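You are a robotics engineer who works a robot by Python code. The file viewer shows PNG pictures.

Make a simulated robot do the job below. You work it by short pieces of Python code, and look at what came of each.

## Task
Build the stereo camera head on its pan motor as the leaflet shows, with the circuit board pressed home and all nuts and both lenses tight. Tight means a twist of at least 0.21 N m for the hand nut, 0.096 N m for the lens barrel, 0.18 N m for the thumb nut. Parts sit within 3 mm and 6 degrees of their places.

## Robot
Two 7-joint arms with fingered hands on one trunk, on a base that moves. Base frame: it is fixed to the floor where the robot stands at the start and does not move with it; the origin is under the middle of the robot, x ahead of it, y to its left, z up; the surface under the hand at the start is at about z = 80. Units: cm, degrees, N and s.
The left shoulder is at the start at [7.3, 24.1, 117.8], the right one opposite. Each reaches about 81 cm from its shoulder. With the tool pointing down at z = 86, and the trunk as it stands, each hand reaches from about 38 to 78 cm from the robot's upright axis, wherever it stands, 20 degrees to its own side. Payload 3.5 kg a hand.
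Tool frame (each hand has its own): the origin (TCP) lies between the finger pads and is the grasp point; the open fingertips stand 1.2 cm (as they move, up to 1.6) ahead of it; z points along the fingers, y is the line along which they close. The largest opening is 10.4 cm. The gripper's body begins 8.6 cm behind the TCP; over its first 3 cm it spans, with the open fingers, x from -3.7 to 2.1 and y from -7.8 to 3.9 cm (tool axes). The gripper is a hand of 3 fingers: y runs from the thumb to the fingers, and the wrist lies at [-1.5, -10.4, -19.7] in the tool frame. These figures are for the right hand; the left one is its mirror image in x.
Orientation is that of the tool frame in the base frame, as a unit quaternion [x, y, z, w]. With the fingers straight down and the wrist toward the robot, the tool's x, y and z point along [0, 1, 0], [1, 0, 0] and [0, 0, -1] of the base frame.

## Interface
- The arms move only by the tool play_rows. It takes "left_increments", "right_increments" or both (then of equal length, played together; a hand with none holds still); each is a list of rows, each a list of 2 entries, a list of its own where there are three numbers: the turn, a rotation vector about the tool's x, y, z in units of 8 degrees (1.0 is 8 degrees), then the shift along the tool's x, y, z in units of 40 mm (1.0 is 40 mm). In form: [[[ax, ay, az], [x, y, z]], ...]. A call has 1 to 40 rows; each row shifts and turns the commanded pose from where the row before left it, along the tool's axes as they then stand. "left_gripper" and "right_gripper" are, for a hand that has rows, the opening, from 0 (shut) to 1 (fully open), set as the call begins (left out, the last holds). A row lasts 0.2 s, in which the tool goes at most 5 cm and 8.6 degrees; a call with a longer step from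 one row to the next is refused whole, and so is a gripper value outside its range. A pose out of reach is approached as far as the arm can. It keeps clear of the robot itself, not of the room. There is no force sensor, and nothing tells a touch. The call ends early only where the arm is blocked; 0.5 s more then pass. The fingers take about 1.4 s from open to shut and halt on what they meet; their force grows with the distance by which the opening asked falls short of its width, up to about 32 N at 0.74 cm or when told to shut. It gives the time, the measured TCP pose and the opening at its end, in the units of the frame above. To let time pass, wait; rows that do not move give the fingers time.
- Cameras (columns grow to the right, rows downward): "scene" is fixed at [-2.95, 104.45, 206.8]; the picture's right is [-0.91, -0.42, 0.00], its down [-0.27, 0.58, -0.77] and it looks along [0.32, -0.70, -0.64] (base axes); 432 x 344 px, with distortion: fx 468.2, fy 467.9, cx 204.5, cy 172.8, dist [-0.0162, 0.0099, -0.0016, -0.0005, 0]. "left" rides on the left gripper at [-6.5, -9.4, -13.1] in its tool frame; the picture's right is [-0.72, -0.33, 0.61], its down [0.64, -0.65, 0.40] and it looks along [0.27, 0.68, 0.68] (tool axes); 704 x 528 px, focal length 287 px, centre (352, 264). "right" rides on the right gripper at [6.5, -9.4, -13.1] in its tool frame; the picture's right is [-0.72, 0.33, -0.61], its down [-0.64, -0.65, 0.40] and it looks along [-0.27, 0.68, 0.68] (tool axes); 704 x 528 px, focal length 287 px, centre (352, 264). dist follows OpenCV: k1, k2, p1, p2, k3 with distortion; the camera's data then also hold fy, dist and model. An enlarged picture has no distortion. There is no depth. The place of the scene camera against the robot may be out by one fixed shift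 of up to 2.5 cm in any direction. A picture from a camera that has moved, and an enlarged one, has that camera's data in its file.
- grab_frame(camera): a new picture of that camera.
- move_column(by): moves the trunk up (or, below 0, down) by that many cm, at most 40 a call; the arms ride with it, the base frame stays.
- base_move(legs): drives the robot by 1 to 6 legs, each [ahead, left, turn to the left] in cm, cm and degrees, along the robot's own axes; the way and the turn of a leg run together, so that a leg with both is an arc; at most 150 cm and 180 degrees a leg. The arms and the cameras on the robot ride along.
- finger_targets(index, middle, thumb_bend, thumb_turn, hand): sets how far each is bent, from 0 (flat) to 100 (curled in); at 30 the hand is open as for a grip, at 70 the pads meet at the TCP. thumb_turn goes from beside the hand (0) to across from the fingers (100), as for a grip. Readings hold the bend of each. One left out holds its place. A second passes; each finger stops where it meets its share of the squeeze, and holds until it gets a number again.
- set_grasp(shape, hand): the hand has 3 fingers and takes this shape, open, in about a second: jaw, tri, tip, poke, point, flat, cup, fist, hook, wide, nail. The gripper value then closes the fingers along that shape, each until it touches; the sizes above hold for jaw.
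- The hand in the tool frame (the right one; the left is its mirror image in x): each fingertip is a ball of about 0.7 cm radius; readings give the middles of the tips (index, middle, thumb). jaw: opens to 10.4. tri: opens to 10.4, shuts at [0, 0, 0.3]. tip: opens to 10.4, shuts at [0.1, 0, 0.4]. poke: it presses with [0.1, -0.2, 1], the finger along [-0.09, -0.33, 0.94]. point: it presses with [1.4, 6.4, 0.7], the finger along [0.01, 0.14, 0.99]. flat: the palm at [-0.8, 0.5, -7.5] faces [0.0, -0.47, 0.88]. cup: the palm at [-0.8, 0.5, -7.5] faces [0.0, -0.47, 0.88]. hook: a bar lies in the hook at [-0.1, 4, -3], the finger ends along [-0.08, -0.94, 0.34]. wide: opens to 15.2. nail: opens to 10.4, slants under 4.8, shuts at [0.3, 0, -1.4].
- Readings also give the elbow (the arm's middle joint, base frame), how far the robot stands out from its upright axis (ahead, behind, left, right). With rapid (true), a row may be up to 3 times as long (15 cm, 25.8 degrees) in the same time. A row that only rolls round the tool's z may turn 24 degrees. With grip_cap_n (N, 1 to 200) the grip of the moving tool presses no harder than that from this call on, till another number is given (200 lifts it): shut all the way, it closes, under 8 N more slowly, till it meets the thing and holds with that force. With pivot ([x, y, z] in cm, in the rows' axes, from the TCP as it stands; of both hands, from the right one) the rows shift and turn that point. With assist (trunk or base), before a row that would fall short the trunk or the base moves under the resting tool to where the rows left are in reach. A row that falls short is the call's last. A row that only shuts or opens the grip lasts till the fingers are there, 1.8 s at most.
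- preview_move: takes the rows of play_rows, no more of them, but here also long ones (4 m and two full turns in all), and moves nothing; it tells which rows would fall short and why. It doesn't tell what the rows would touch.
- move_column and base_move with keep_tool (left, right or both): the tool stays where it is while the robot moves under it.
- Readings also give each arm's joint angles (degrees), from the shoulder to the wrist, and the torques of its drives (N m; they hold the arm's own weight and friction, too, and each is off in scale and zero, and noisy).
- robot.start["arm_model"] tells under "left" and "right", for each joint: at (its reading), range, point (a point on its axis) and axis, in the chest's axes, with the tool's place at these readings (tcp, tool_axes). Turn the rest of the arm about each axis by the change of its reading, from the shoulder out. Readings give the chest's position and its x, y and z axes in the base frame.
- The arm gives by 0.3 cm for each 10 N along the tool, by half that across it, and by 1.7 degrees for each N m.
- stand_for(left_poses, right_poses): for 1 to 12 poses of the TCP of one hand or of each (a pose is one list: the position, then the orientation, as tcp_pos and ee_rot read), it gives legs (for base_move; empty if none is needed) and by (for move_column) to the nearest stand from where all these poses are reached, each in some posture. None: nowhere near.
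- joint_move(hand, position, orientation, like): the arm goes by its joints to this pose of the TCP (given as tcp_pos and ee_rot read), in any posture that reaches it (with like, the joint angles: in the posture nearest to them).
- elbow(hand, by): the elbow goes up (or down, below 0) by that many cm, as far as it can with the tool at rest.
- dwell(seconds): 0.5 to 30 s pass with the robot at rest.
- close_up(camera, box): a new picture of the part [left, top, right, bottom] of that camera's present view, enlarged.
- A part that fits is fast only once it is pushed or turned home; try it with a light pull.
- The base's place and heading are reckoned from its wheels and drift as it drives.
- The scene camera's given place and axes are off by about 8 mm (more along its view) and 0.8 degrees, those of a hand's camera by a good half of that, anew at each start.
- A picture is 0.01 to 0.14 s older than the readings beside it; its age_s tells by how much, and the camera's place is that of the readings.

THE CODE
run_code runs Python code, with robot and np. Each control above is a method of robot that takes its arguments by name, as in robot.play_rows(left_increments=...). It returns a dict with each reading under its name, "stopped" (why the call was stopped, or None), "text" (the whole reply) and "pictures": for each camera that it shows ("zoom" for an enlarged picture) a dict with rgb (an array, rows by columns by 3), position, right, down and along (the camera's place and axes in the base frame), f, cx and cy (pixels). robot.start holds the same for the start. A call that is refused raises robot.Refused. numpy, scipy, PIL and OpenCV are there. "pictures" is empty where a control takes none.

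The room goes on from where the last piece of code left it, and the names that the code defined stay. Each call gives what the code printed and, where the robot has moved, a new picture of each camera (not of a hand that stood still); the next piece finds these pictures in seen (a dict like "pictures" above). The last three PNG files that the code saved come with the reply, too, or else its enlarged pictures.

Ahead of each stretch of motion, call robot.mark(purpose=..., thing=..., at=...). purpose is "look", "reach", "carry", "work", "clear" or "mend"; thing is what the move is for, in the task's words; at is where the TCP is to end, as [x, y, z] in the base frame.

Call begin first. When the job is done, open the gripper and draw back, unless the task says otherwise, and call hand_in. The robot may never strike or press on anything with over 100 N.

Request:
begin()

```text
The code runs in /workdir/runs/start0.
time: 0.0
left_tcp_pos: [57.31, 5.89, 117.51]
left_ee_rot: [0.707, 0.707, 0.0, 0.0]
left_finger_gap: 10.35
left_shape: jaw
left_bend: [30.0, 30.0, 30.0, 97.0]
left_fingertips: [[-0.55, 5.81, 0.23], [1.0, 5.86, 0.44], [-0.02, -5.84, 0.2]]
left_joint angles: [94.8, 6.3, -43.5, 83.5, 39.3, -115.2, 47.5]
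left_joint torques: [12.23, 0.8, 2.67, 2.55, -0.19, 0.47, -0.04]
left_elbow: [37.98, 25.42, 118.18]
right_tcp_pos: [45.81, -33.39, 115.15]
right_ee_rot: [0.707, 0.707, 0.0, 0.0]
right_finger_gap: 10.37
right_shape: jaw
right_bend: [30.0, 30.0, 30.0, 97.0]
right_fingertips: [[0.63, 5.74, 0.29], [-1.06, 5.92, 0.37], [0.01, -5.83, 0.22]]
right_joint angles: [74.4, 56.1, -19.1, 118.5, 69.0, -115.1, 37.9]
right_joint torques: [12.39, 3.24, 4.42, -0.05, -0.17, 0.8, 0.05]
right_elbow: [24.7, -48.73, 113.03]
trunk travel left (down, up): [-27.5, 47.9]
robot x, y, heading: [-0.06, -0.05, 0.1]
stands out: [64.9, 24.0, 32.4, 56.3]
chest position: [5.42, -0.03, 118.09]
chest axes: [[0.989, 0.0, -0.1482], [0.0, 1.0, 0.0], [0.1482, 0.0, 0.989]]
at 0 s; pictures: scene, right, left
```

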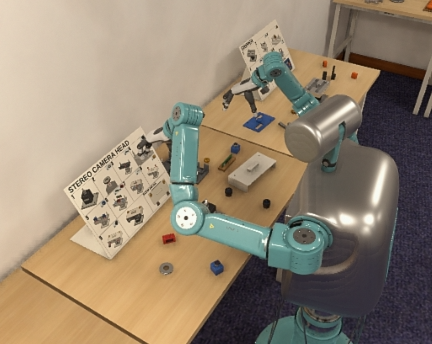

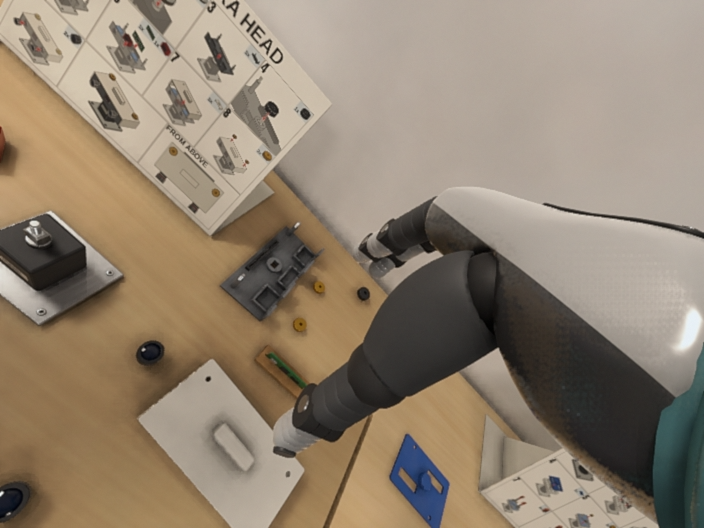

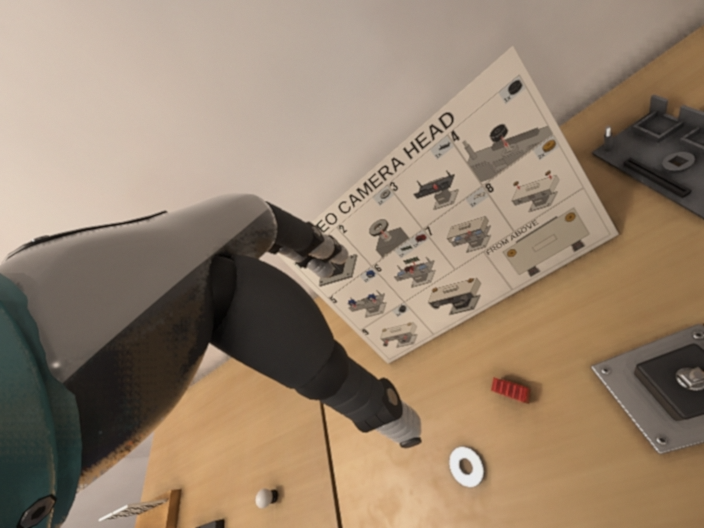

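```python
import json
print(robot.start.keys())
print(robot.start["arm_model"])
for k,v in robot.start["pictures"].items():
    print(k,{a:b for a,b in v.items() if a!='rgb'})
r=robot.close_up(camera="left",box=[300,40,630,370])
r=robot.close_up(camera="scene",box=[55,120,185,260])
r=robot.close_up(camera="right",box=[0,0,340,255])
print(r["text"])
```

```text
dict_keys(['stopped', 'text', 'time', 'left_tcp_pos', 'left_ee_rot', 'left_finger_gap', 'left_shape', 'left_bend', 'left_fingertips', 'left_joint angles', 'left_joint torques', 'left_elbow', 'right_tcp_pos', 'right_ee_rot', 'right_finger_gap', 'right_shape', 'right_bend', 'right_fingertips', 'right_joint angles', 'right_joint torques', 'right_elbow', 'trunk travel left (down, up)', 'robot x, y, heading', 'stands out', 'chest position', 'chest axes', 'pictures', 'arm_model'])
{'left': {'at': [94.84, 6.33, -43.49, 83.54, 39.32, -115.17, 47.5], 'range': [[-66.0, 170.0], [-23.0, 147.0], [-147.0, 147.0], [2.0, 144.0], [-164.0, 164.0], [-115.0, 115.0], [-172.0, 172.0]], 'point': [[2.0, 17.35, 0.0], [2.0, 24.05, 0.0], [10.96, 25.05, 0.76], [31.91, 25.41, 4.62], [35.85, 20.0, 11.17], [38.23, 7.37, 25.07], [42.16, 7.37, 21.21]], 'axis': [[0.0, -1.0, 0.0], [-0.0844, 0.0, 0.9964], [-0.9904, -0.1102, -0.0838], [0.1377, -0.7211, -0.679], [-0.1257, 0.6673, -0.7341], [-0.516, -0.676, -0.5261], [-0.7135, -0.0008, 0.7007]], 'slides': [False, False, False, False, False, False, False], 'tcp': [51.48, 5.87, 7.11], 'tool_axes': [[-0.0009, 1.0, 0.0002], [0.989, 0.0009, 0.1481], [0.1481, 0.0003, -0.989]]}, 'right': {'at': [74.4, 56.12, -19.13, 118.53, 68.97, -115.13, 37.92], 'range': [[-66.0, 170.0], [-23.0, 147.0], [-147.0, 147.0], [2.0, 144.0], [-164.0, 164.0], [-115.0, 115.0], [-172.0, 172.0]], 'point': [[2.0, -17.35, 0.0], [2.0, -24.05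, 0.0], [6.86, -31.56, -1.36], [19.68, -48.57, -2.12], [23.5, -45.45, 5.84], [27.22, -34.9, 21.11], [31.15, -34.9, 17.26]], 'axis': [[0.0, -1.0, 0.0], [-0.2689, 0.0, -0.9632], [0.537, -0.8302, -0.1499], [-0.6673, -0.5267, 0.5265], [0.1969, 0.557, 0.8068], [0.431, -0.7883, 0.4391], [0.7136, -0.0001, -0.7006]], 'slides': [False, False, False, False, False, False, False], 'tcp': [40.48, -33.4, 3.16], 'tool_axes': [[-0.0005, 1.0, -0.0006], [0.9889, 0.0006, 0.1483], [0.1483, -0.0005, -0.9889]]}}
scene {'position': array([ -2.95, 104.45, 206.8 ]), 'right': array([-0.9083, -0.4184,  0.    ]), 'down': array([-0.2692,  0.5844, -0.7655]), 'along': array([ 0.3203, -0.6953, -0.6434]), 'f': 468.2, 'cx': 204.5, 'cy': 172.8, 'fy': 467.9, 'dist': array([-0.0162,  0.0099, -0.0016, -0.0005,  0.    ]), 'model': 'radial', 'age_s': 0.034}
right {'position': array([ 36.44, -26.95, 128.33]), 'right': array([ 0.3269, -0.7185,  0.6139]), 'down': array([-0.6523, -0.6417, -0.4036]), 'along': array([ 0.6839, -0.2685, -0.6784]), 'f': 287.2, 'cx': 352.0, 'cy': 264.0, 'age_s': 0.053}
left {'position': array([ 47.94,  -0.71, 130.78]), 'right': array([-0.3264, -0.7193, -0.6131]), 'down': array([-0.6531,  0.6405, -0.4038]), 'along': array([ 0.6833,  0.2687, -0.679 ]), 'f': 287.2, 'cx': 352.0, 'cy': 264.0, 'age_s': 0.023}
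2.07 times; it has an f, cx and cy of its own
at 0 s; pictures: 002_zoom.png, 003_zoom.png, 004_zoom.png
```

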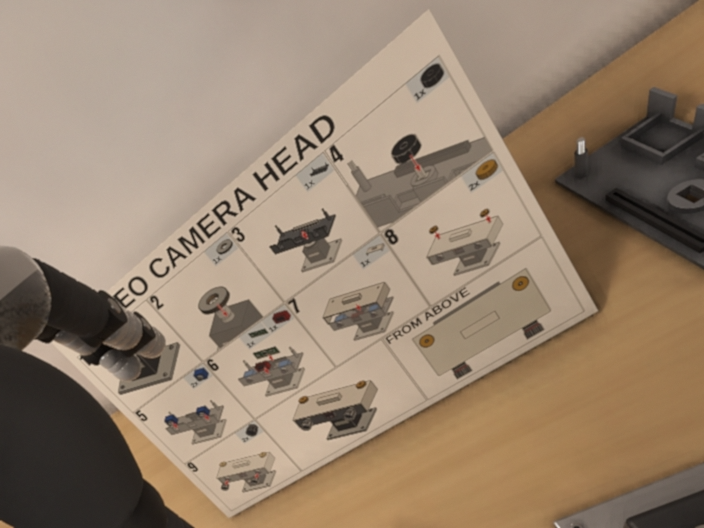

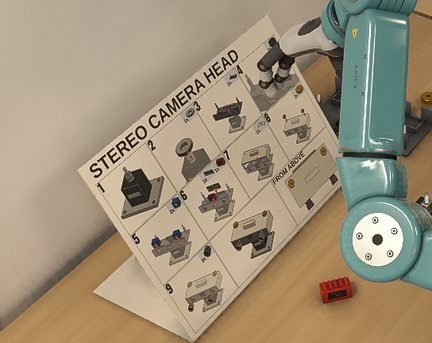

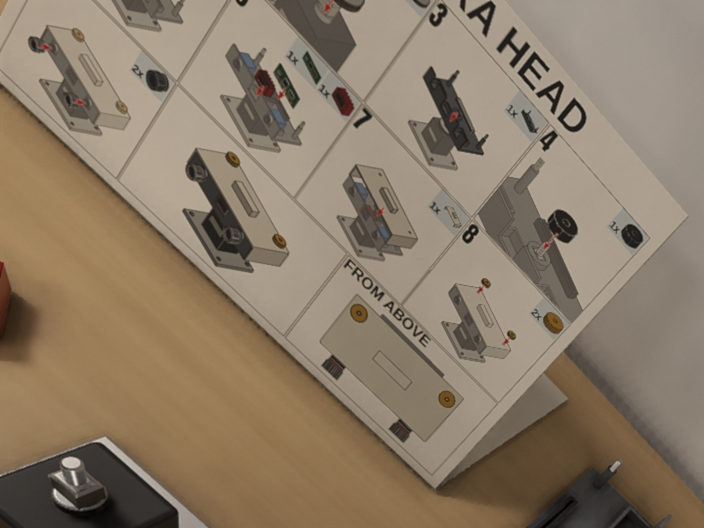

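```python
import cv2, os
from PIL import Image
from scipy.spatial.transform import Rotation as Rot
np.set_printoptions(precision=3,suppress=True)
def ray(p,u,v):
    x=(u-p['cx'])/p['f']; y=(v-p['cy'])/p.get('fy',p['f'])
    if 'dist' in p and p['dist'] is not None:
        K=np.array([[p['f'],0,p['cx']],[0,p.get('fy',p['f']),p['cy']],[0,0,1]])
        x,y=cv2.undistortPoints(np.array([[[u,v]]],float),K,np.array(p['dist']))[0,0]
    d=np.array(p['along'])+x*np.array(p['right'])+y*np.array(p['down'])
    return d/np.linalg.norm(d)
def onz(p,u,v,z):
    d=ray(p,u,v); o=np.array(p['position']); return o+d*(z-o[2])/d[2]
def proj(p,P):
    P=np.asarray(P,float); q=P-np.array(p['position'])
    x=q@np.array(p['right']); y=q@np.array(p['down']); z=q@np.array(p['along'])
    x=x/z;y=y/z
    if 'dist' in p and p['dist'] is not None:
        k1,k2,p1,p2,k3=p['dist']; r2=x*x+y*y
        s=1+k1*r2+k2*r2*r2+k3*r2**3
        x,y=x*s+2*p1*x*y+p2*(r2+2*x*x), y*s+p1*(r2+2*y*y)+2*p2*x*y
    return np.stack([p['cx']+p['f']*x,p['cy']+p.get('fy',p['f'])*y],-1)
def tri(obs):
    A=np.zeros((3,3));b=np.zeros(3)
    for p,u,v in obs:
        d=ray(p,u,v);M=np.eye(3)-np.outer(d,d);A+=M;b+=M@np.array(p['position'])
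    X=np.linalg.solve(A,b)
    return X,[ (proj(p,X)-[u,v]).round(1) for p,u,v in obs]
def save(a,name):
    Image.fromarray(np.ascontiguousarray(a).astype(np.uint8)).save(name)
def zoom(cam,box):
    return robot.close_up(camera=cam,box=[int(b) for b in box])['pictures']['zoom']
def plane_view(p,O,ex,ey,w,h,s):
    # O top-left, ex right, ey down ; s px per cm
    U,V=np.meshgrid((np.arange(int(w*s))+.5)/s,(np.arange(int(h*s))+.5)/s)
    P=np.array(O)+U[...,None]*np.array(ex)+V[...,None]*np.array(ey)
    m=proj(p,P).astype(np.float32)
    return cv2.remap(p['rgb'],m[...,0],m[...,1],cv2.INTER_CUBIC)
S0=robot.start['pictures']
L,R,Sc=S0['left'],S0['right'],S0['scene']
print('TR',tri([(L,541,46),(R,331,103)]))
print('BR',tri([(L,619,234),(R,211,235)]))
print('BL',onz(L,389,363,80), onz(Sc,112,259,80))
print('motor top',tri([(R,34,227),(L,686,380)]))
print('post',tri([(R,297,224),(L,609,128)]))
```

```text
TR (array([ 76.479, -21.152, 108.406]), [array([-1.1, -5.2]), array([-3.2,  1.9])])
BR (array([ 65.977, -19.605,  81.635]), [array([0.5, 1.4]), array([ 1.2, -0.5])])
BL [71.492 21.75  80.   ] [69.809 22.91  80.   ]
motor top (array([48.781, -8.843, 89.363]), [array([ 3.2, -0.7]), array([1.5, 2.8])])
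post (array([ 77.491, -29.472,  86.306]), [array([ 2. , -1.1]), array([0.9, 3. ])])
at 0 s; pictures: none, as the robot has not moved
```

```python
def mosaic(cam,boxes,O,ex,ey,w,h,s):
    out=np.zeros((int(h*s),int(w*s),3),np.uint8)
    for b in boxes:
        p=zoom(cam,b)
        U,V=np.meshgrid((np.arange(int(w*s))+.5)/s,(np.arange(int(h*s))+.5)/s)
        P=np.array(O)+U[...,None]*np.array(ex)+V[...,None]*np.array(ey)
        m=proj(p,P).astype(np.float32)
        im=cv2.remap(p['rgb'],m[...,0],m[...,1],cv2.INTER_CUBIC)
        H,W=p['rgb'].shape[:2]
        ok=(m[...,0]>2)&(m[...,0]<W-3)&(m[...,1]>2)&(m[...,1]<H-3)
        out[ok]=im[ok]
    return out
TRc=np.array([76.479,-21.152,108.406]);BRc=np.array([65.977,-19.605,81.635]);BLc=np.array([70.9,21.75,81.2])
ex=(BRc-BLc);ex/=np.linalg.norm(ex); ey=BRc-TRc; ey-=ex*(ey@ex); ey/=np.linalg.norm(ey)
O=TRc-ex*42
boxes=[[x,y,x+120,y+90] for x in range(300,600,100) for y in range(40,330,75)]
m=mosaic('left',boxes,O,ex,ey,44,30,36); save(m,'lf_left.png')
boxes=[[x,y,x+120,y+90] for x in range(0,300,100) for y in range(0,230,75)]
m=mosaic('right',boxes,O,ex,ey,44,30,36); save(m,'lf_right.png')
boxes=[[x,y,x+72,y+57] for x in range(55,180,55) for y in range(120,250,45)]
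m=mosaic('scene',boxes,O,ex,ey,44,30,30); save(m,'lf_scene.png')
```

```text
at 0 s; pictures: lf_left.png, lf_right.png, lf_scene.png
```

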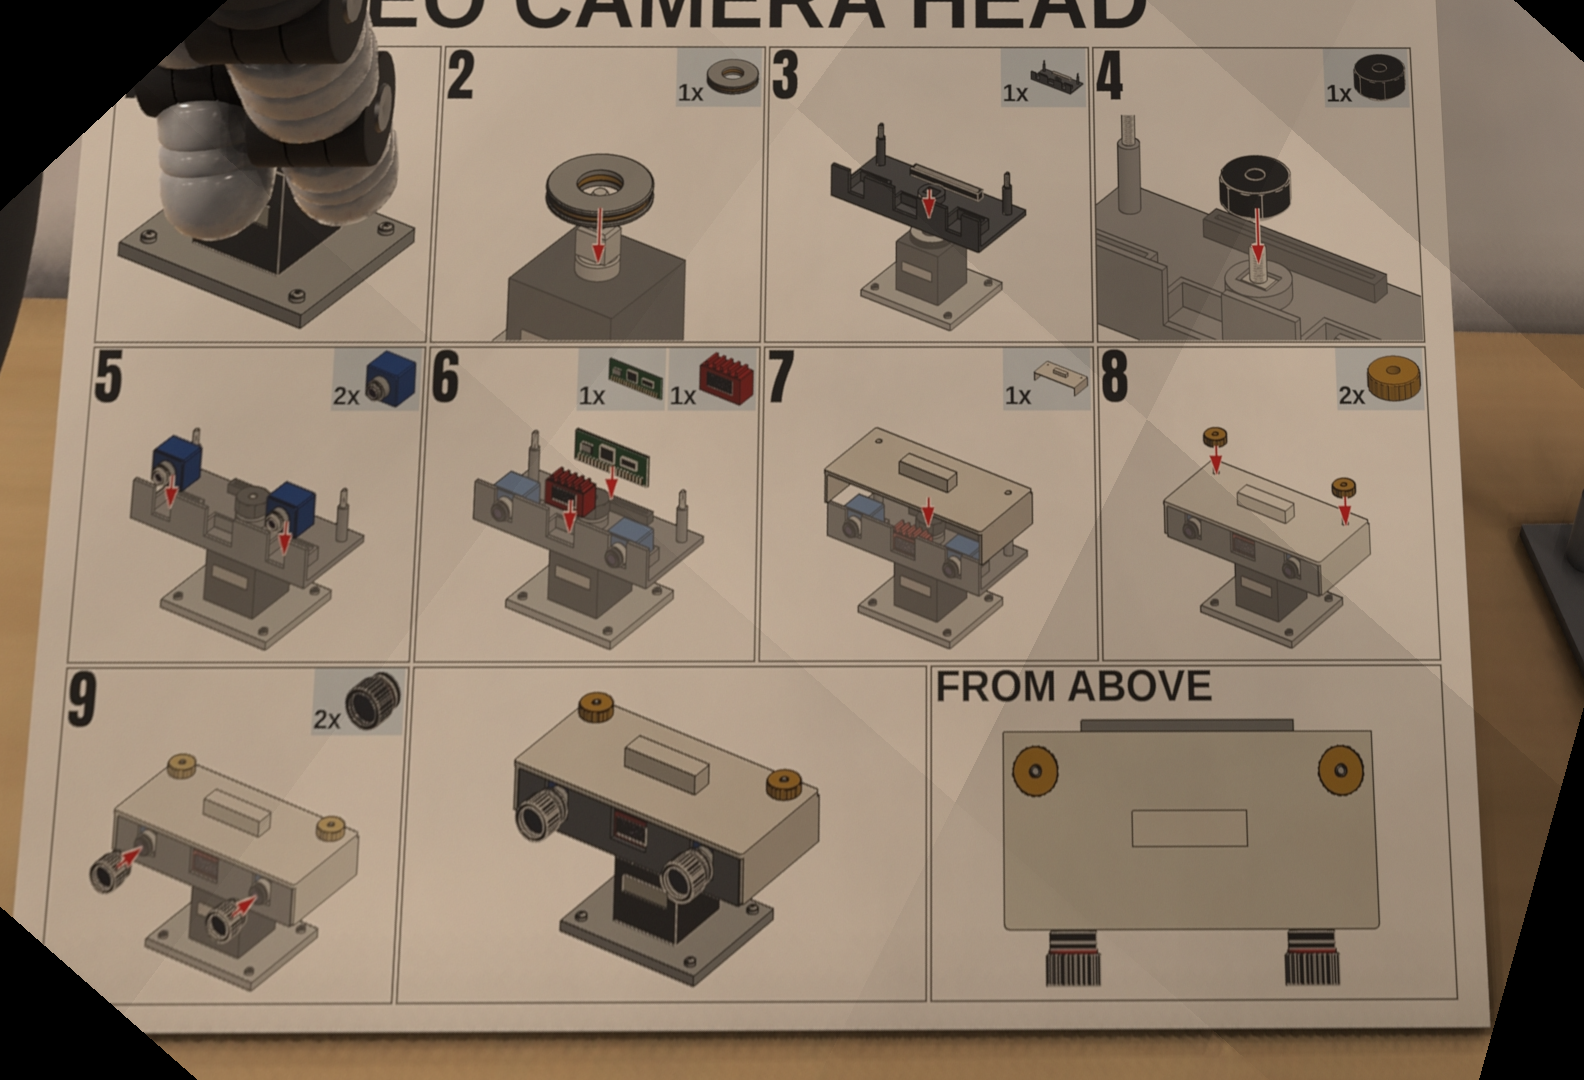

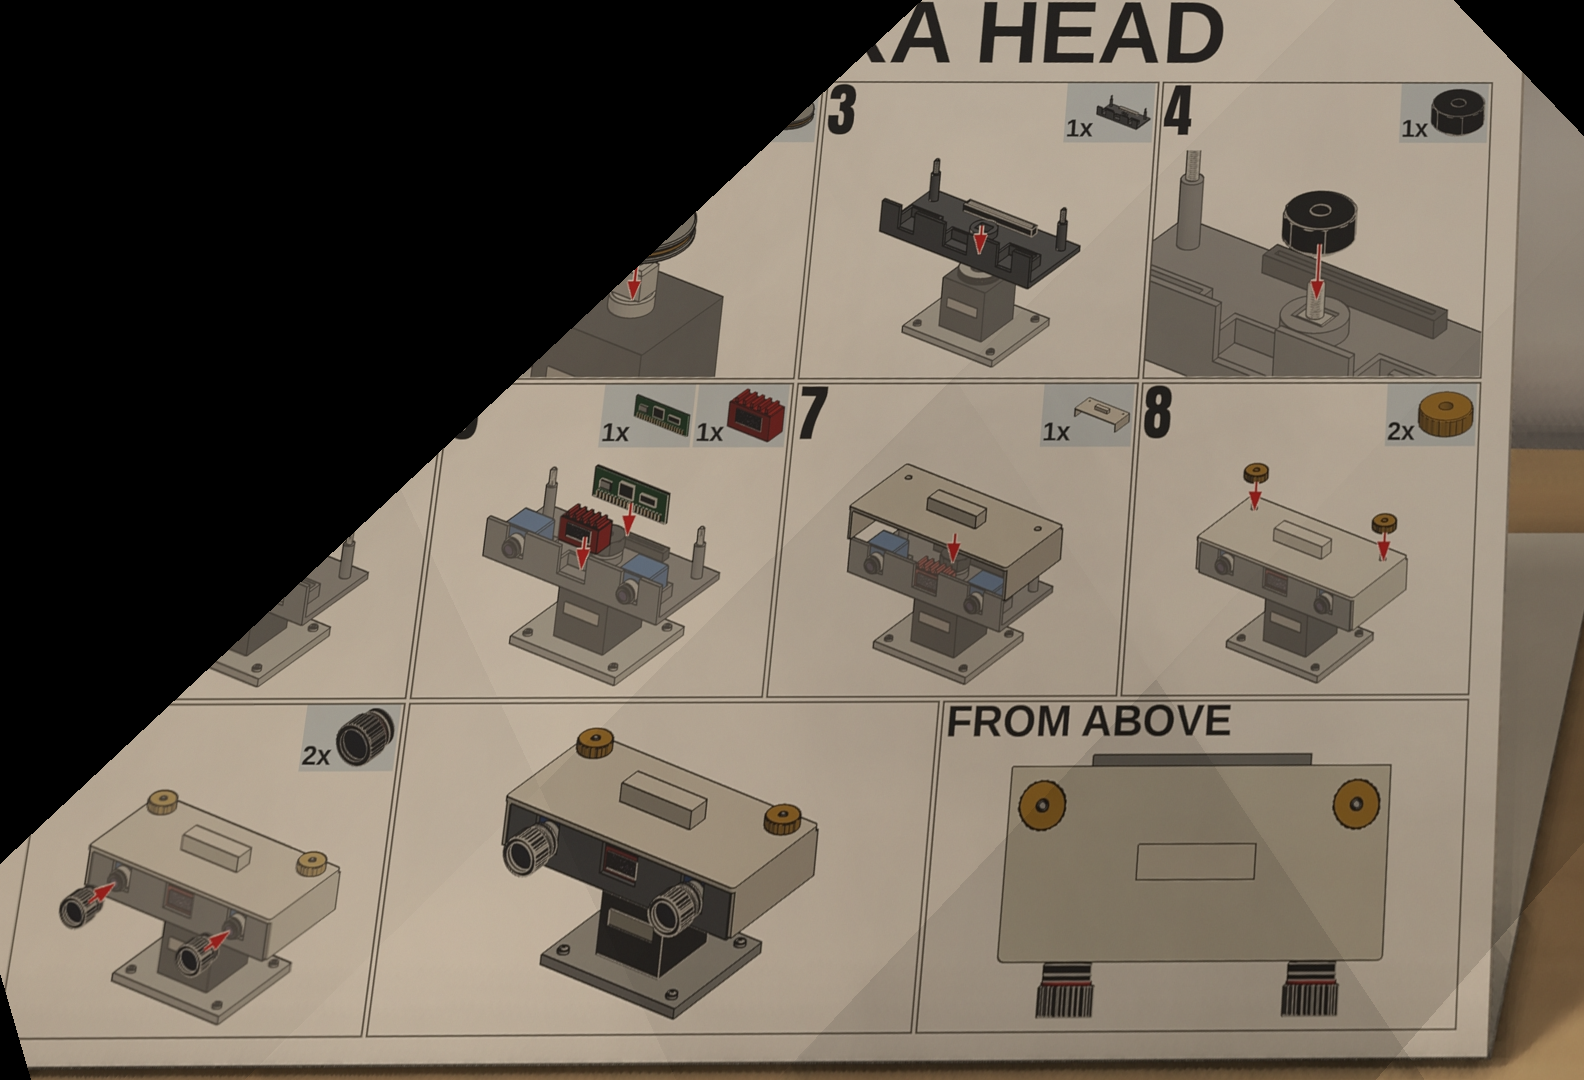

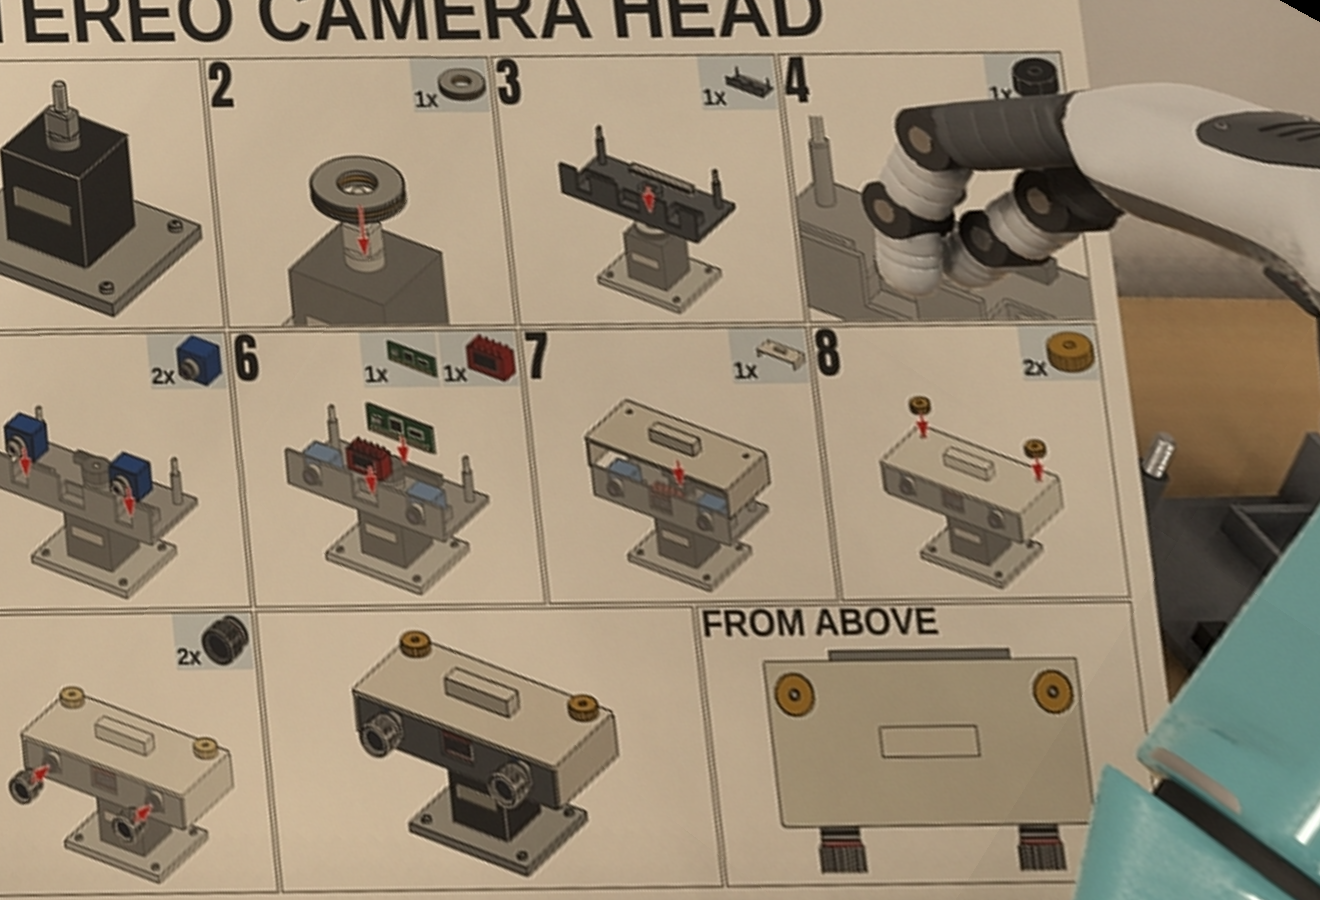

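```python
def grid_draw(m,O,ex,ey,s,step=5):
    m=m.copy(); h,w=m.shape[:2]
    # top view: ex=-y, ey=-x
    for y in np.arange(np.floor(O[1]/step)*step,O[1]-w/s,-step):
        u=int((O[1]-y)*s); cv2.line(m,(u,0),(u,12),(0,255,255),1); cv2.putText(m,str(int(y)),(u+2,24),0,0.45,(0,255,255),1)
        for x in np.arange(np.floor(O[0]/step)*step,O[0]-h/s,-step):
            v=int((O[0]-x)*s); cv2.drawMarker(m,(u,v),(0,255,255),0,6,1)
    for x in np.arange(np.floor(O[0]/step)*step,O[0]-h/s,-step):
        v=int((O[0]-x)*s); cv2.putText(m,str(int(x)),(2,v),0,0.45,(0,255,255),1)
    return m
def mosaic2(ps,O,ex,ey,w,h,s):
    out=np.zeros((int(h*s),int(w*s),3),np.uint8)
    U,V=np.meshgrid((np.arange(int(w*s))+.5)/s,(np.arange(int(h*s))+.5)/s)
    P=np.array(O)+U[...,None]*np.array(ex)+V[...,None]*np.array(ey)
    for p in ps:
        m=proj(p,P).astype(np.float32)
        im=cv2.remap(p['rgb'],m[...,0],m[...,1],cv2.INTER_CUBIC)
        H,W=p['rgb'].shape[:2]
        ok=(m[...,0]>2)&(m[...,0]<W-3)&(m[...,1]>2)&(m[...,1]<H-3)&(((P-p['position'])@p['along'])>0)
        out[ok]=im[ok]
    return out
Z0={}
Z0['right']=[zoom('right',[x,y,x+160,y+120]) for x in range(0,400,130) for y in list(range(100,400,100))+[408]]
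Z0['left']=[zoom('left',[x,y,x+160,y+120]) for x in [300,420,544] for y in list(range(30,400,100))+[408]]
Z0['scene']=[zoom('scene',[x,y,x+72,y+57]) for x in range(130,310,55) for y in range(110,300,45)]
O=[95,40,80]
for k in Z0:
    m=mosaic2(Z0[k],O,[0,-1,0],[-1,0,0],100,70,15); save(grid_draw(m,O,0,0,15),'top_%s.png'%k)
```

```text
Traceback (most recent call last):
  File "code4", line 26, in <module>
    Z0['scene']=[zoom('scene',[x,y,x+72,y+57]) for x in range(130,310,55) for y in range(110,300,45)]
                 ~~~~^^^^^^^^^^^^^^^^^^^^^^^^^
  File "code2", line 33, in zoom
    return robot.close_up(camera=cam,box=[int(b) for b in box])['pictures']['zoom']
           ~~~~~~~~~~~~~~^^^^^^^^^^^^^^^^^^^^^^^^^^^^^^^^^^^^^^
Refused: 347 is not a number from 0 to 344
at 0 s; pictures: 070_zoom.png, 071_zoom.png, 072_zoom.png
```

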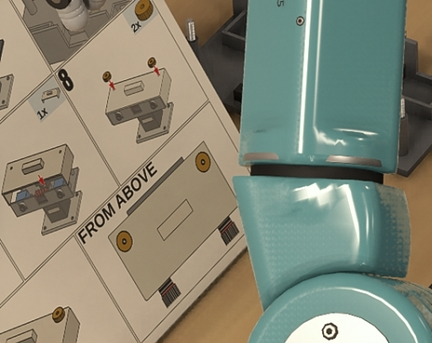

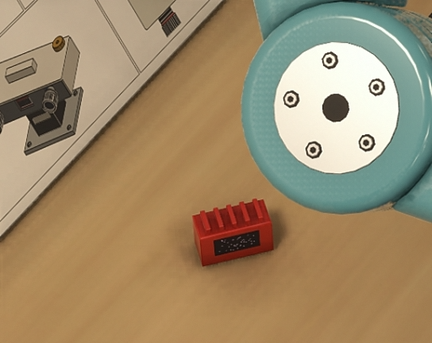

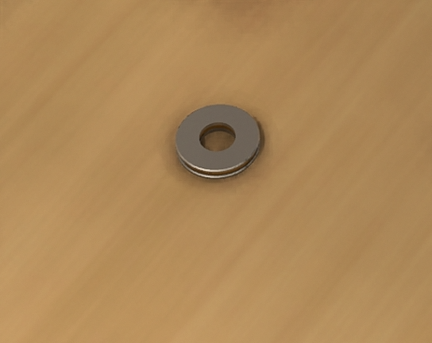

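```python
Z0['scene']=[zoom('scene',[x,y,x+72,y+57]) for x in range(130,310,55) for y in range(105,290,45)]
O=[95,40,80]
for k in Z0:
    m=mosaic2(Z0[k],O,[0,-1,0],[-1,0,0],100,70,15); save(grid_draw(m,O,0,0,15),'top_%s.png'%k)
```

```text
at 0 s; pictures: top_right.png, top_left.png, top_scene.png
```

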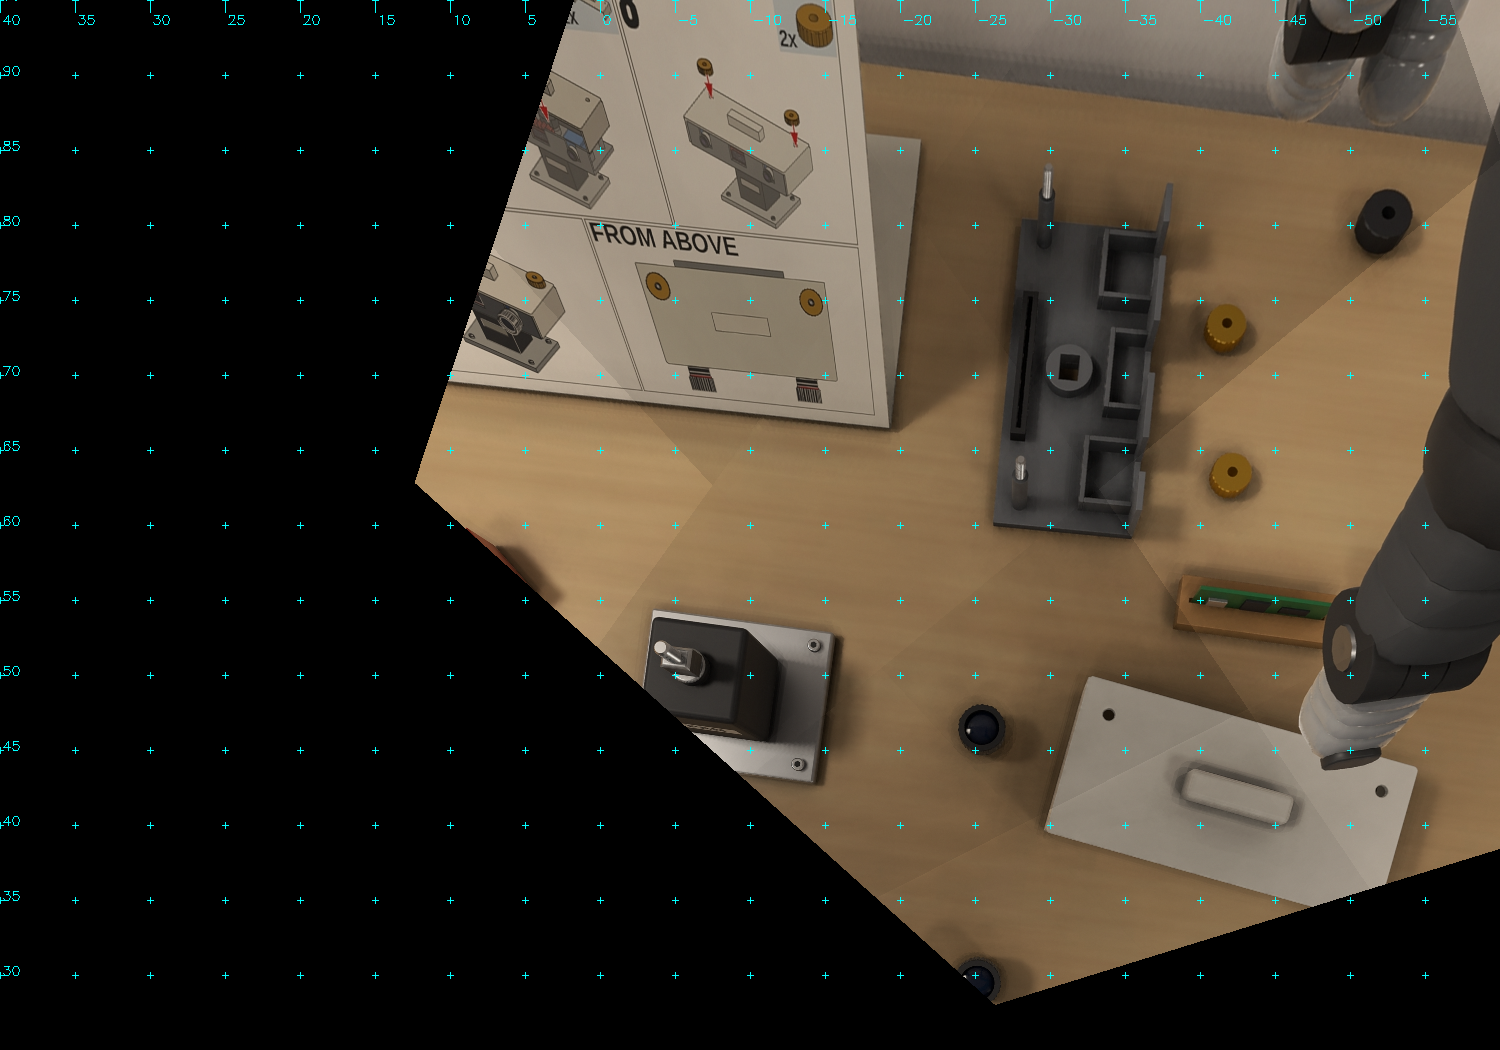

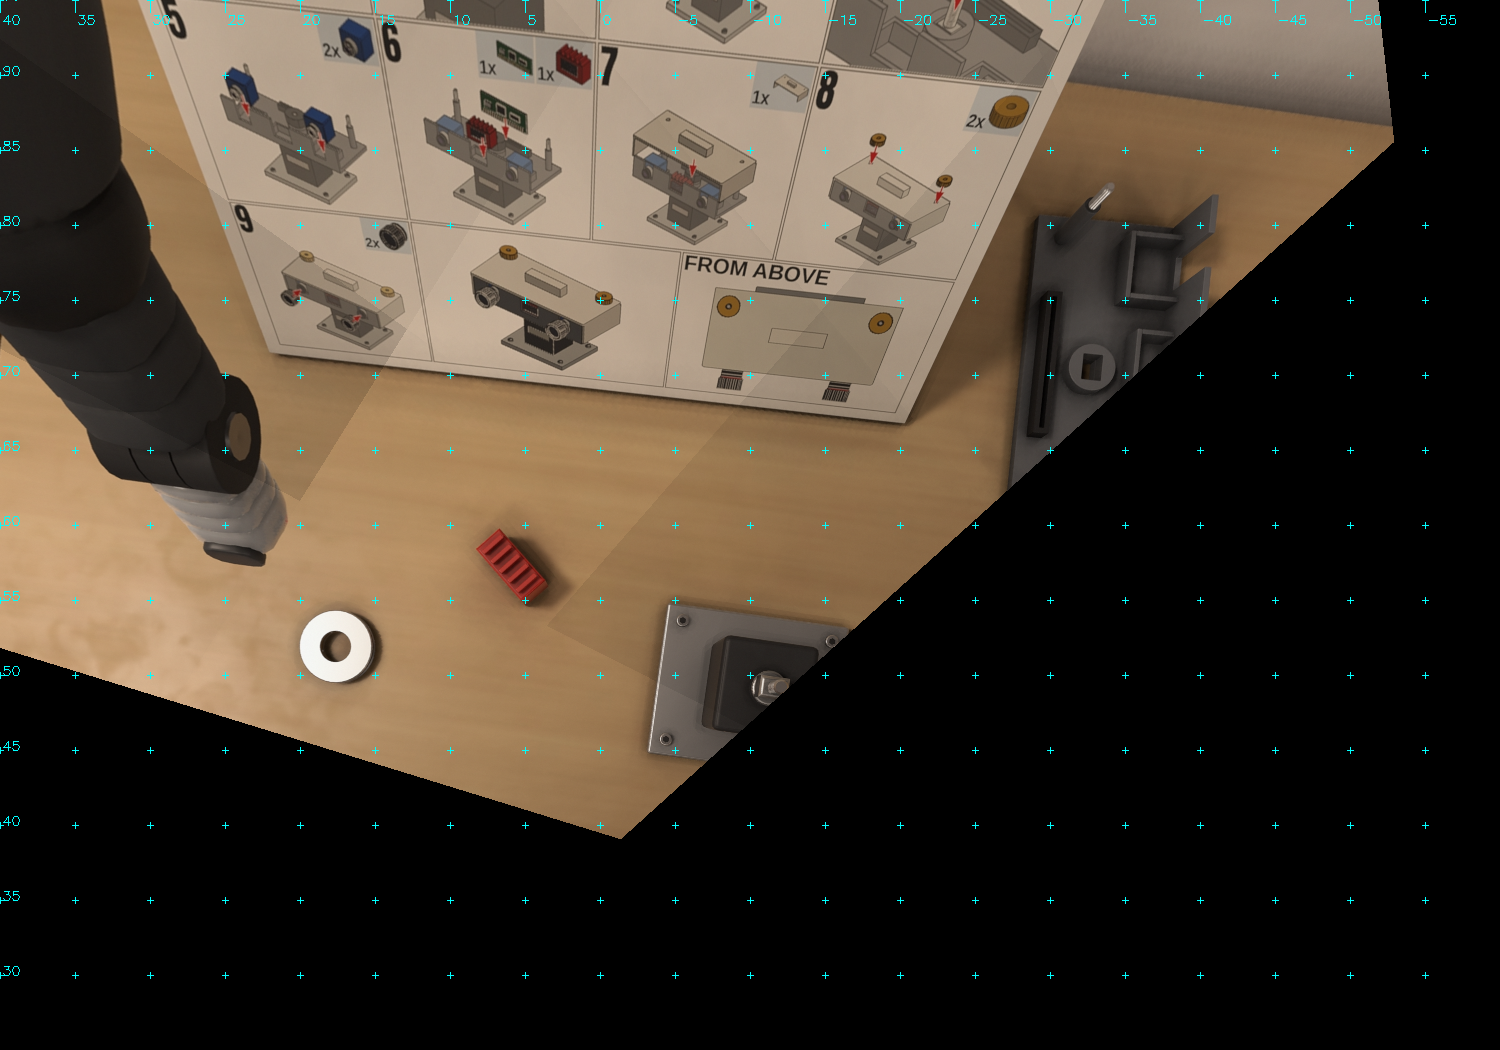

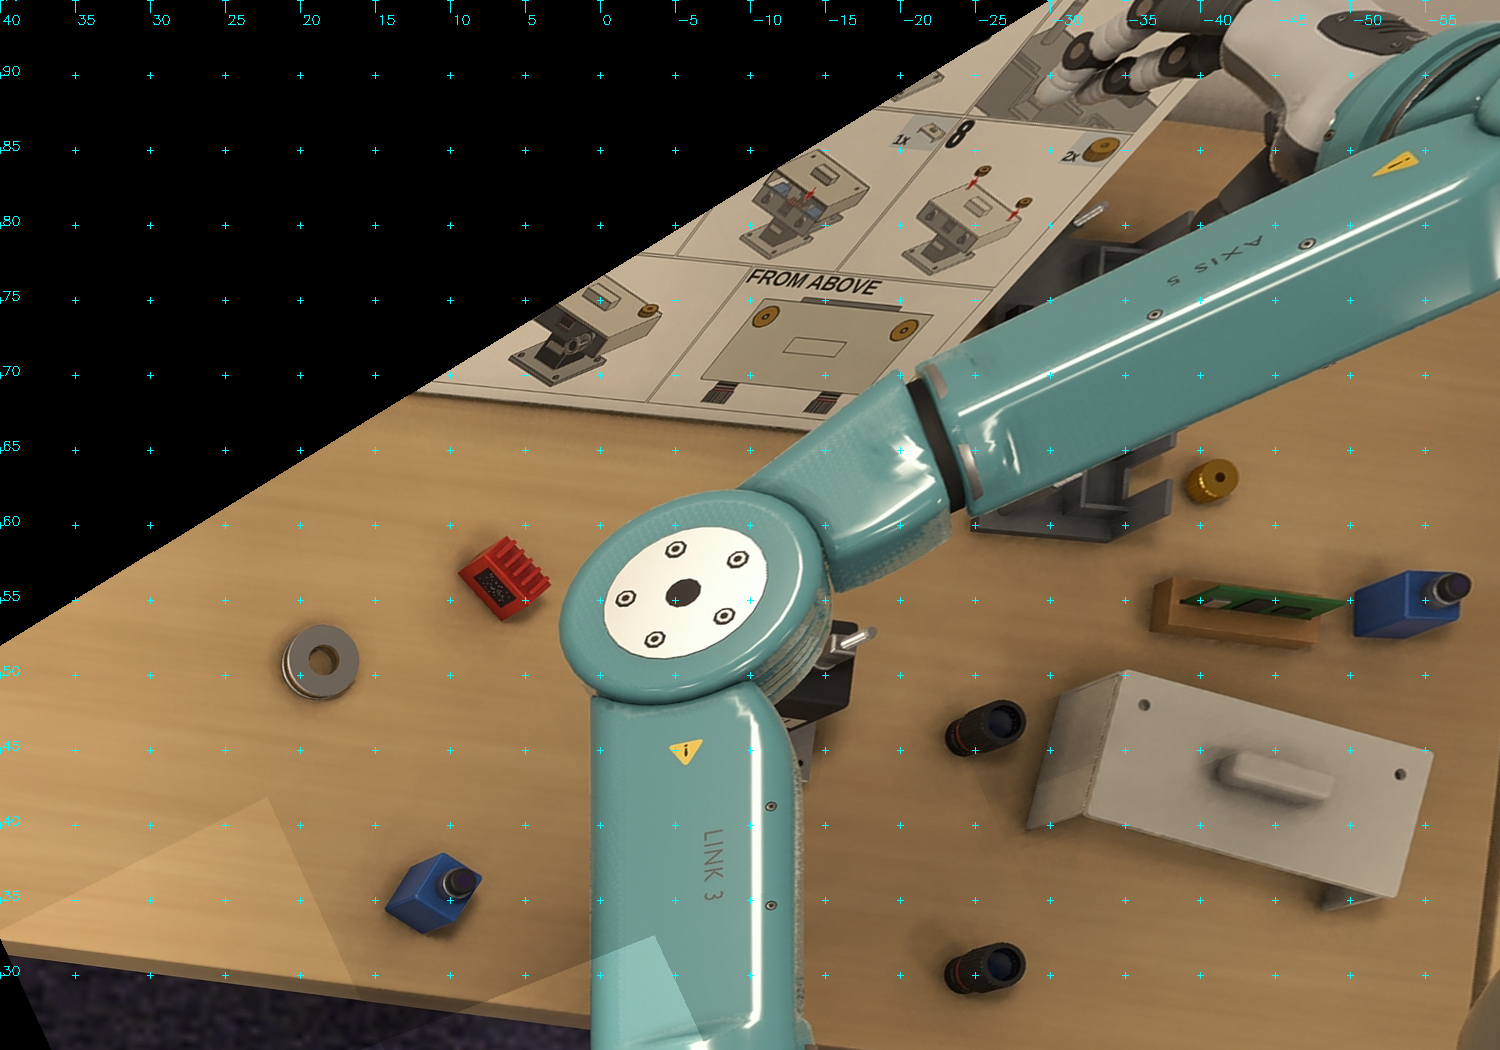

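```python
def zat(cam,P,half,pic=None):
    p=pic or CUR[cam]
    H,W=p['rgb'].shape[:2]
    u,v=proj(p,P); hw=half; hh=half*H/W
    u=np.clip(u,hw,W-hw); v=np.clip(v,hh,H-hh)
    return zoom(cam,[round(u-hw),round(v-hh),round(u+hw),round(v+hh)])
CUR=dict(S0)
def tile(ps,cols=2,name='tile.png',size=None):
    ims=[p['rgb'] if isinstance(p,dict) else p for p in ps]
    if size: ims=[cv2.resize(i,size,interpolation=cv2.INTER_CUBIC) for i in ims]
    h=max(i.shape[0] for i in ims);w=max(i.shape[1] for i in ims)
    rows=(len(ims)+cols-1)//cols
    out=np.zeros((rows*h,cols*w,3),np.uint8)
    for k,i in enumerate(ims): out[(k//cols)*h:(k//cols)*h+i.shape[0],(k%cols)*w:(k%cols)*w+i.shape[1]]=i
    save(out,name)
a=[zat('right',[49,-9,86],58),zat('right',[70,-31,82],58),zat('left',[49,-9,86],58),zat('left',[72,-31,82],58)]
tile(a,2,'t1.png'); A0=a
b=[zat('scene',P,18) for P in ([35,12,82],[54,-52,82],[45,-25,82],[30,-25,82],[54,-42,82],[57,7,81])]
tile(b,3,'t2.png'); B0=b
c=[zat('right',[54,-42,82],40),zat('right',[45,-25,82],30),zat('right',[70,-44,81],50),zat('left',[52,18,81],30)]
tile(c,2,'t3.png'); C0=c
```

```text
at 0 s; pictures: t1.png, t2.png, t3.png
```

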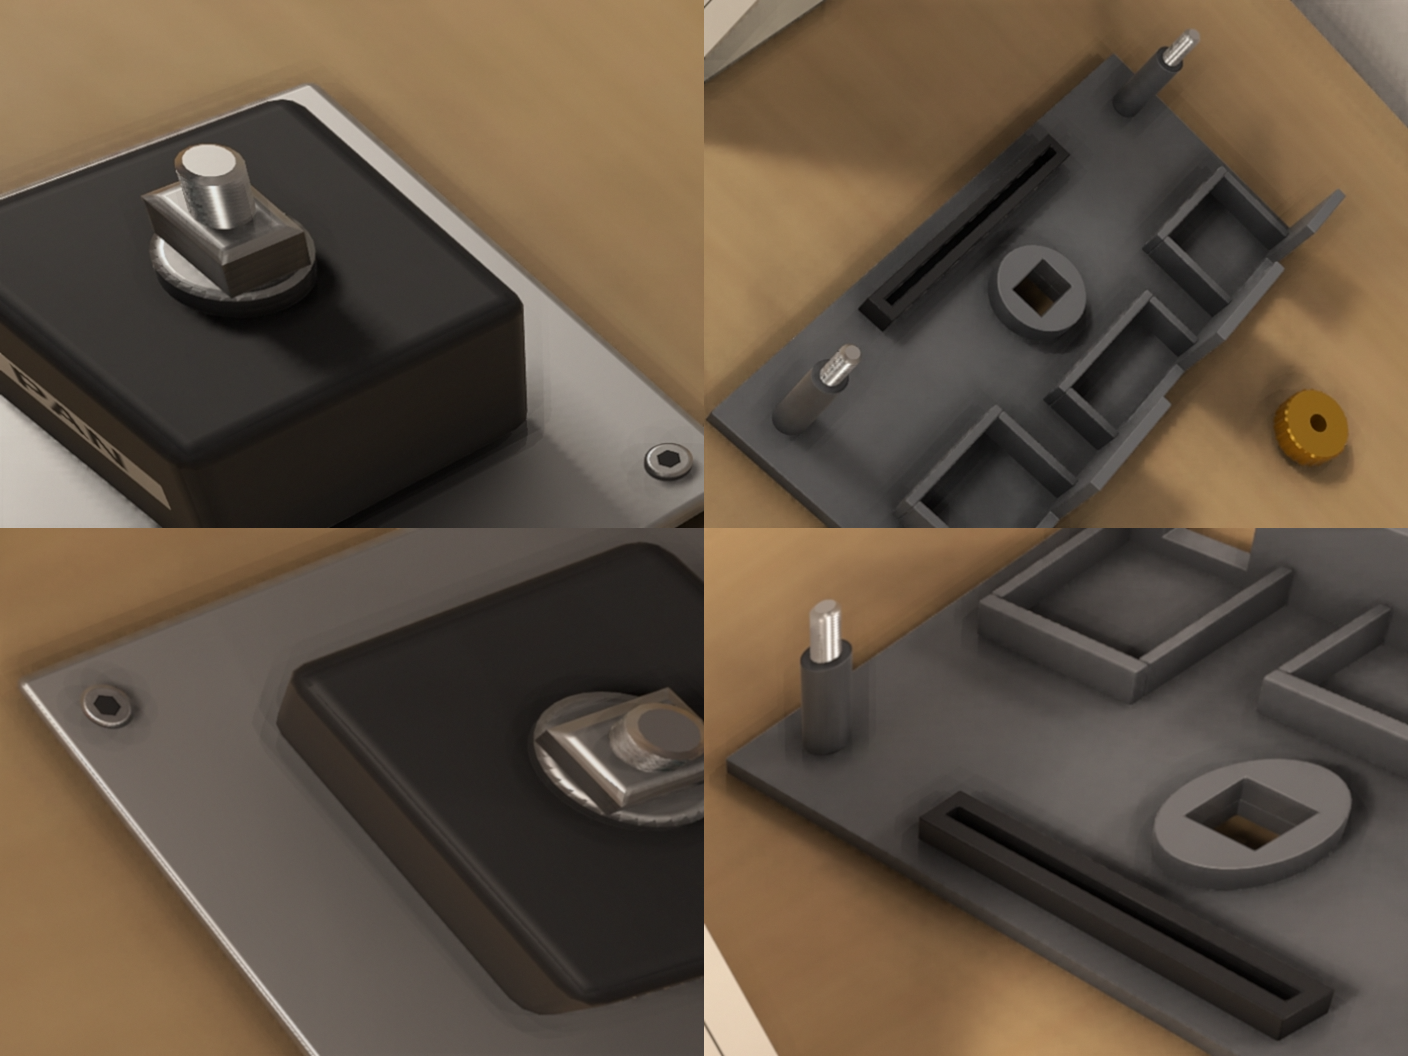

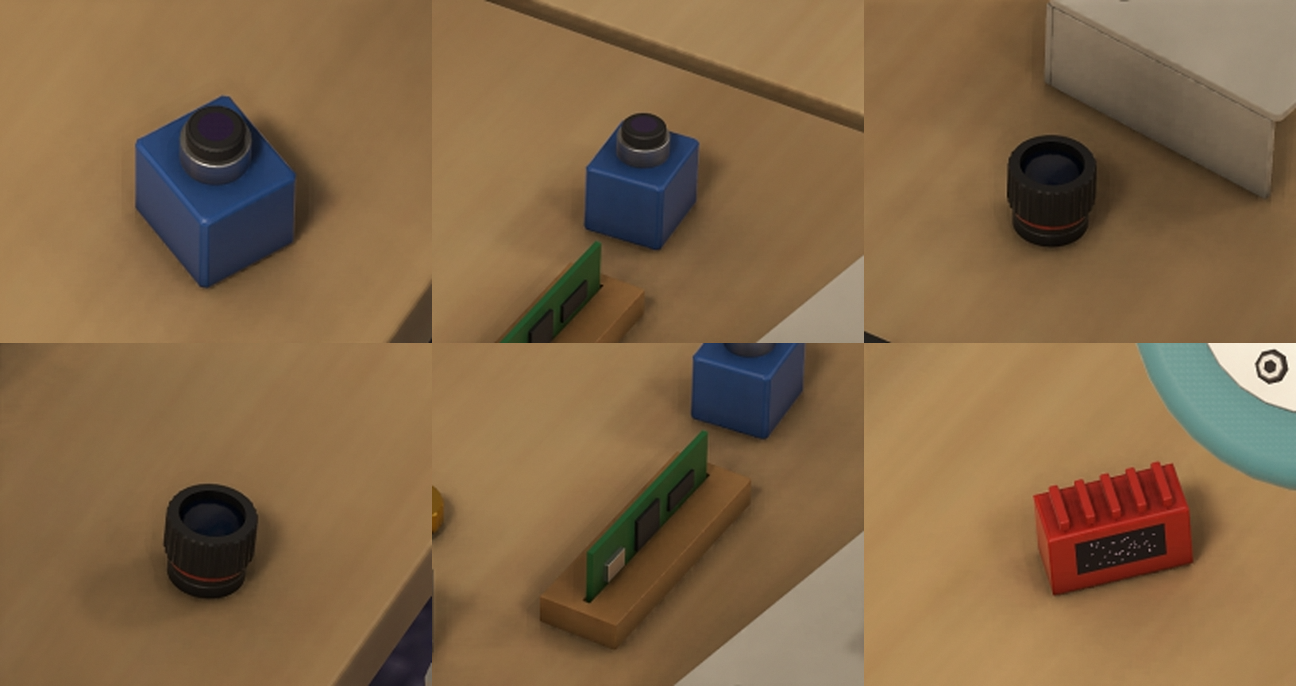

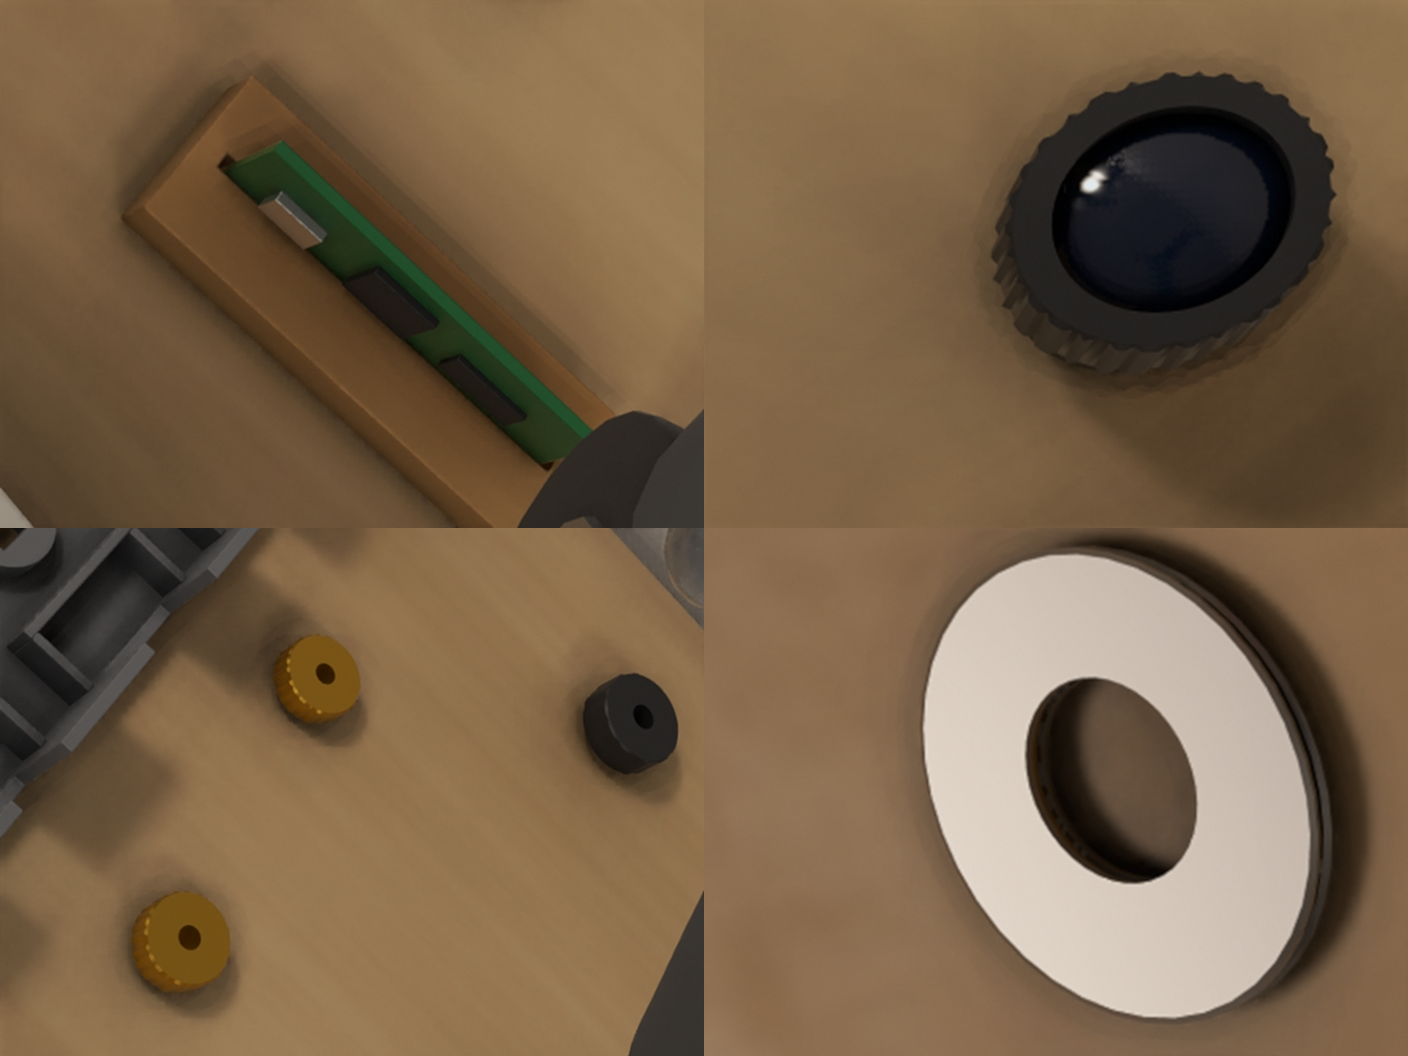

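```python
st=robot.start
print(st['left_tcp_pos'],st['left_ee_rot'],st['chest axes'])
def Rdown(yaw,tx=0,ty=0):
    # yaw: direction of tool y in base (deg); then tilt about tool x, tool y
    c,s=np.cos(np.radians(yaw)),np.sin(np.radians(yaw))
    M=np.array([[-s,c,0],[c,s,0],[0,0,-1]]).T
    return M@Rot.from_euler('x',tx,degrees=True).as_matrix()@Rot.from_euler('y',ty,degrees=True).as_matrix()
def pose(P,M): return [float(a) for a in P]+[float(a) for a in Rot.from_matrix(M).as_quat()]
for name,ps in dict(nut=[pose([79,-52,81],Rdown(-25))],chassis=[pose([70,-31.5,82],Rdown(-5))],tn=[pose([72.5,-41.5,81],Rdown(-20))],
   place=[pose([48.8,-8.8,88],Rdown(-96))],place2=[pose([48.8,-8.8,88],Rdown(84))],pick2=[pose([70,-31.5,82],Rdown(175))],
   lens=[pose([30,-25,83],Rdown(40))]).items():
    print(name,robot.stand_for(right_poses=ps)['text'])
```

```text
[57.31, 5.89, 117.51] [0.707, 0.707, 0.0, 0.0] [[0.989, 0.0, -0.1482], [0.0, 1.0, 0.0], [0.1482, 0.0, 0.989]]
nut legs: [[15.0, -15.0, 0.0], [0.0, 0.0, 15.0]]
by: 0.0
chassis legs: []
by: -20.0
tn legs: [[15.0, 0.0, 0.0]]
by: 0.0
place legs: []
by: -10.0
place2 legs: []
by: 0.0
pick2 legs: [[15.0, -15.0, 0.0], [0.0, 0.0, 60.0]]
by: 0.0
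lens legs: []
by: 0.0
at 0 s; pictures: scene
```

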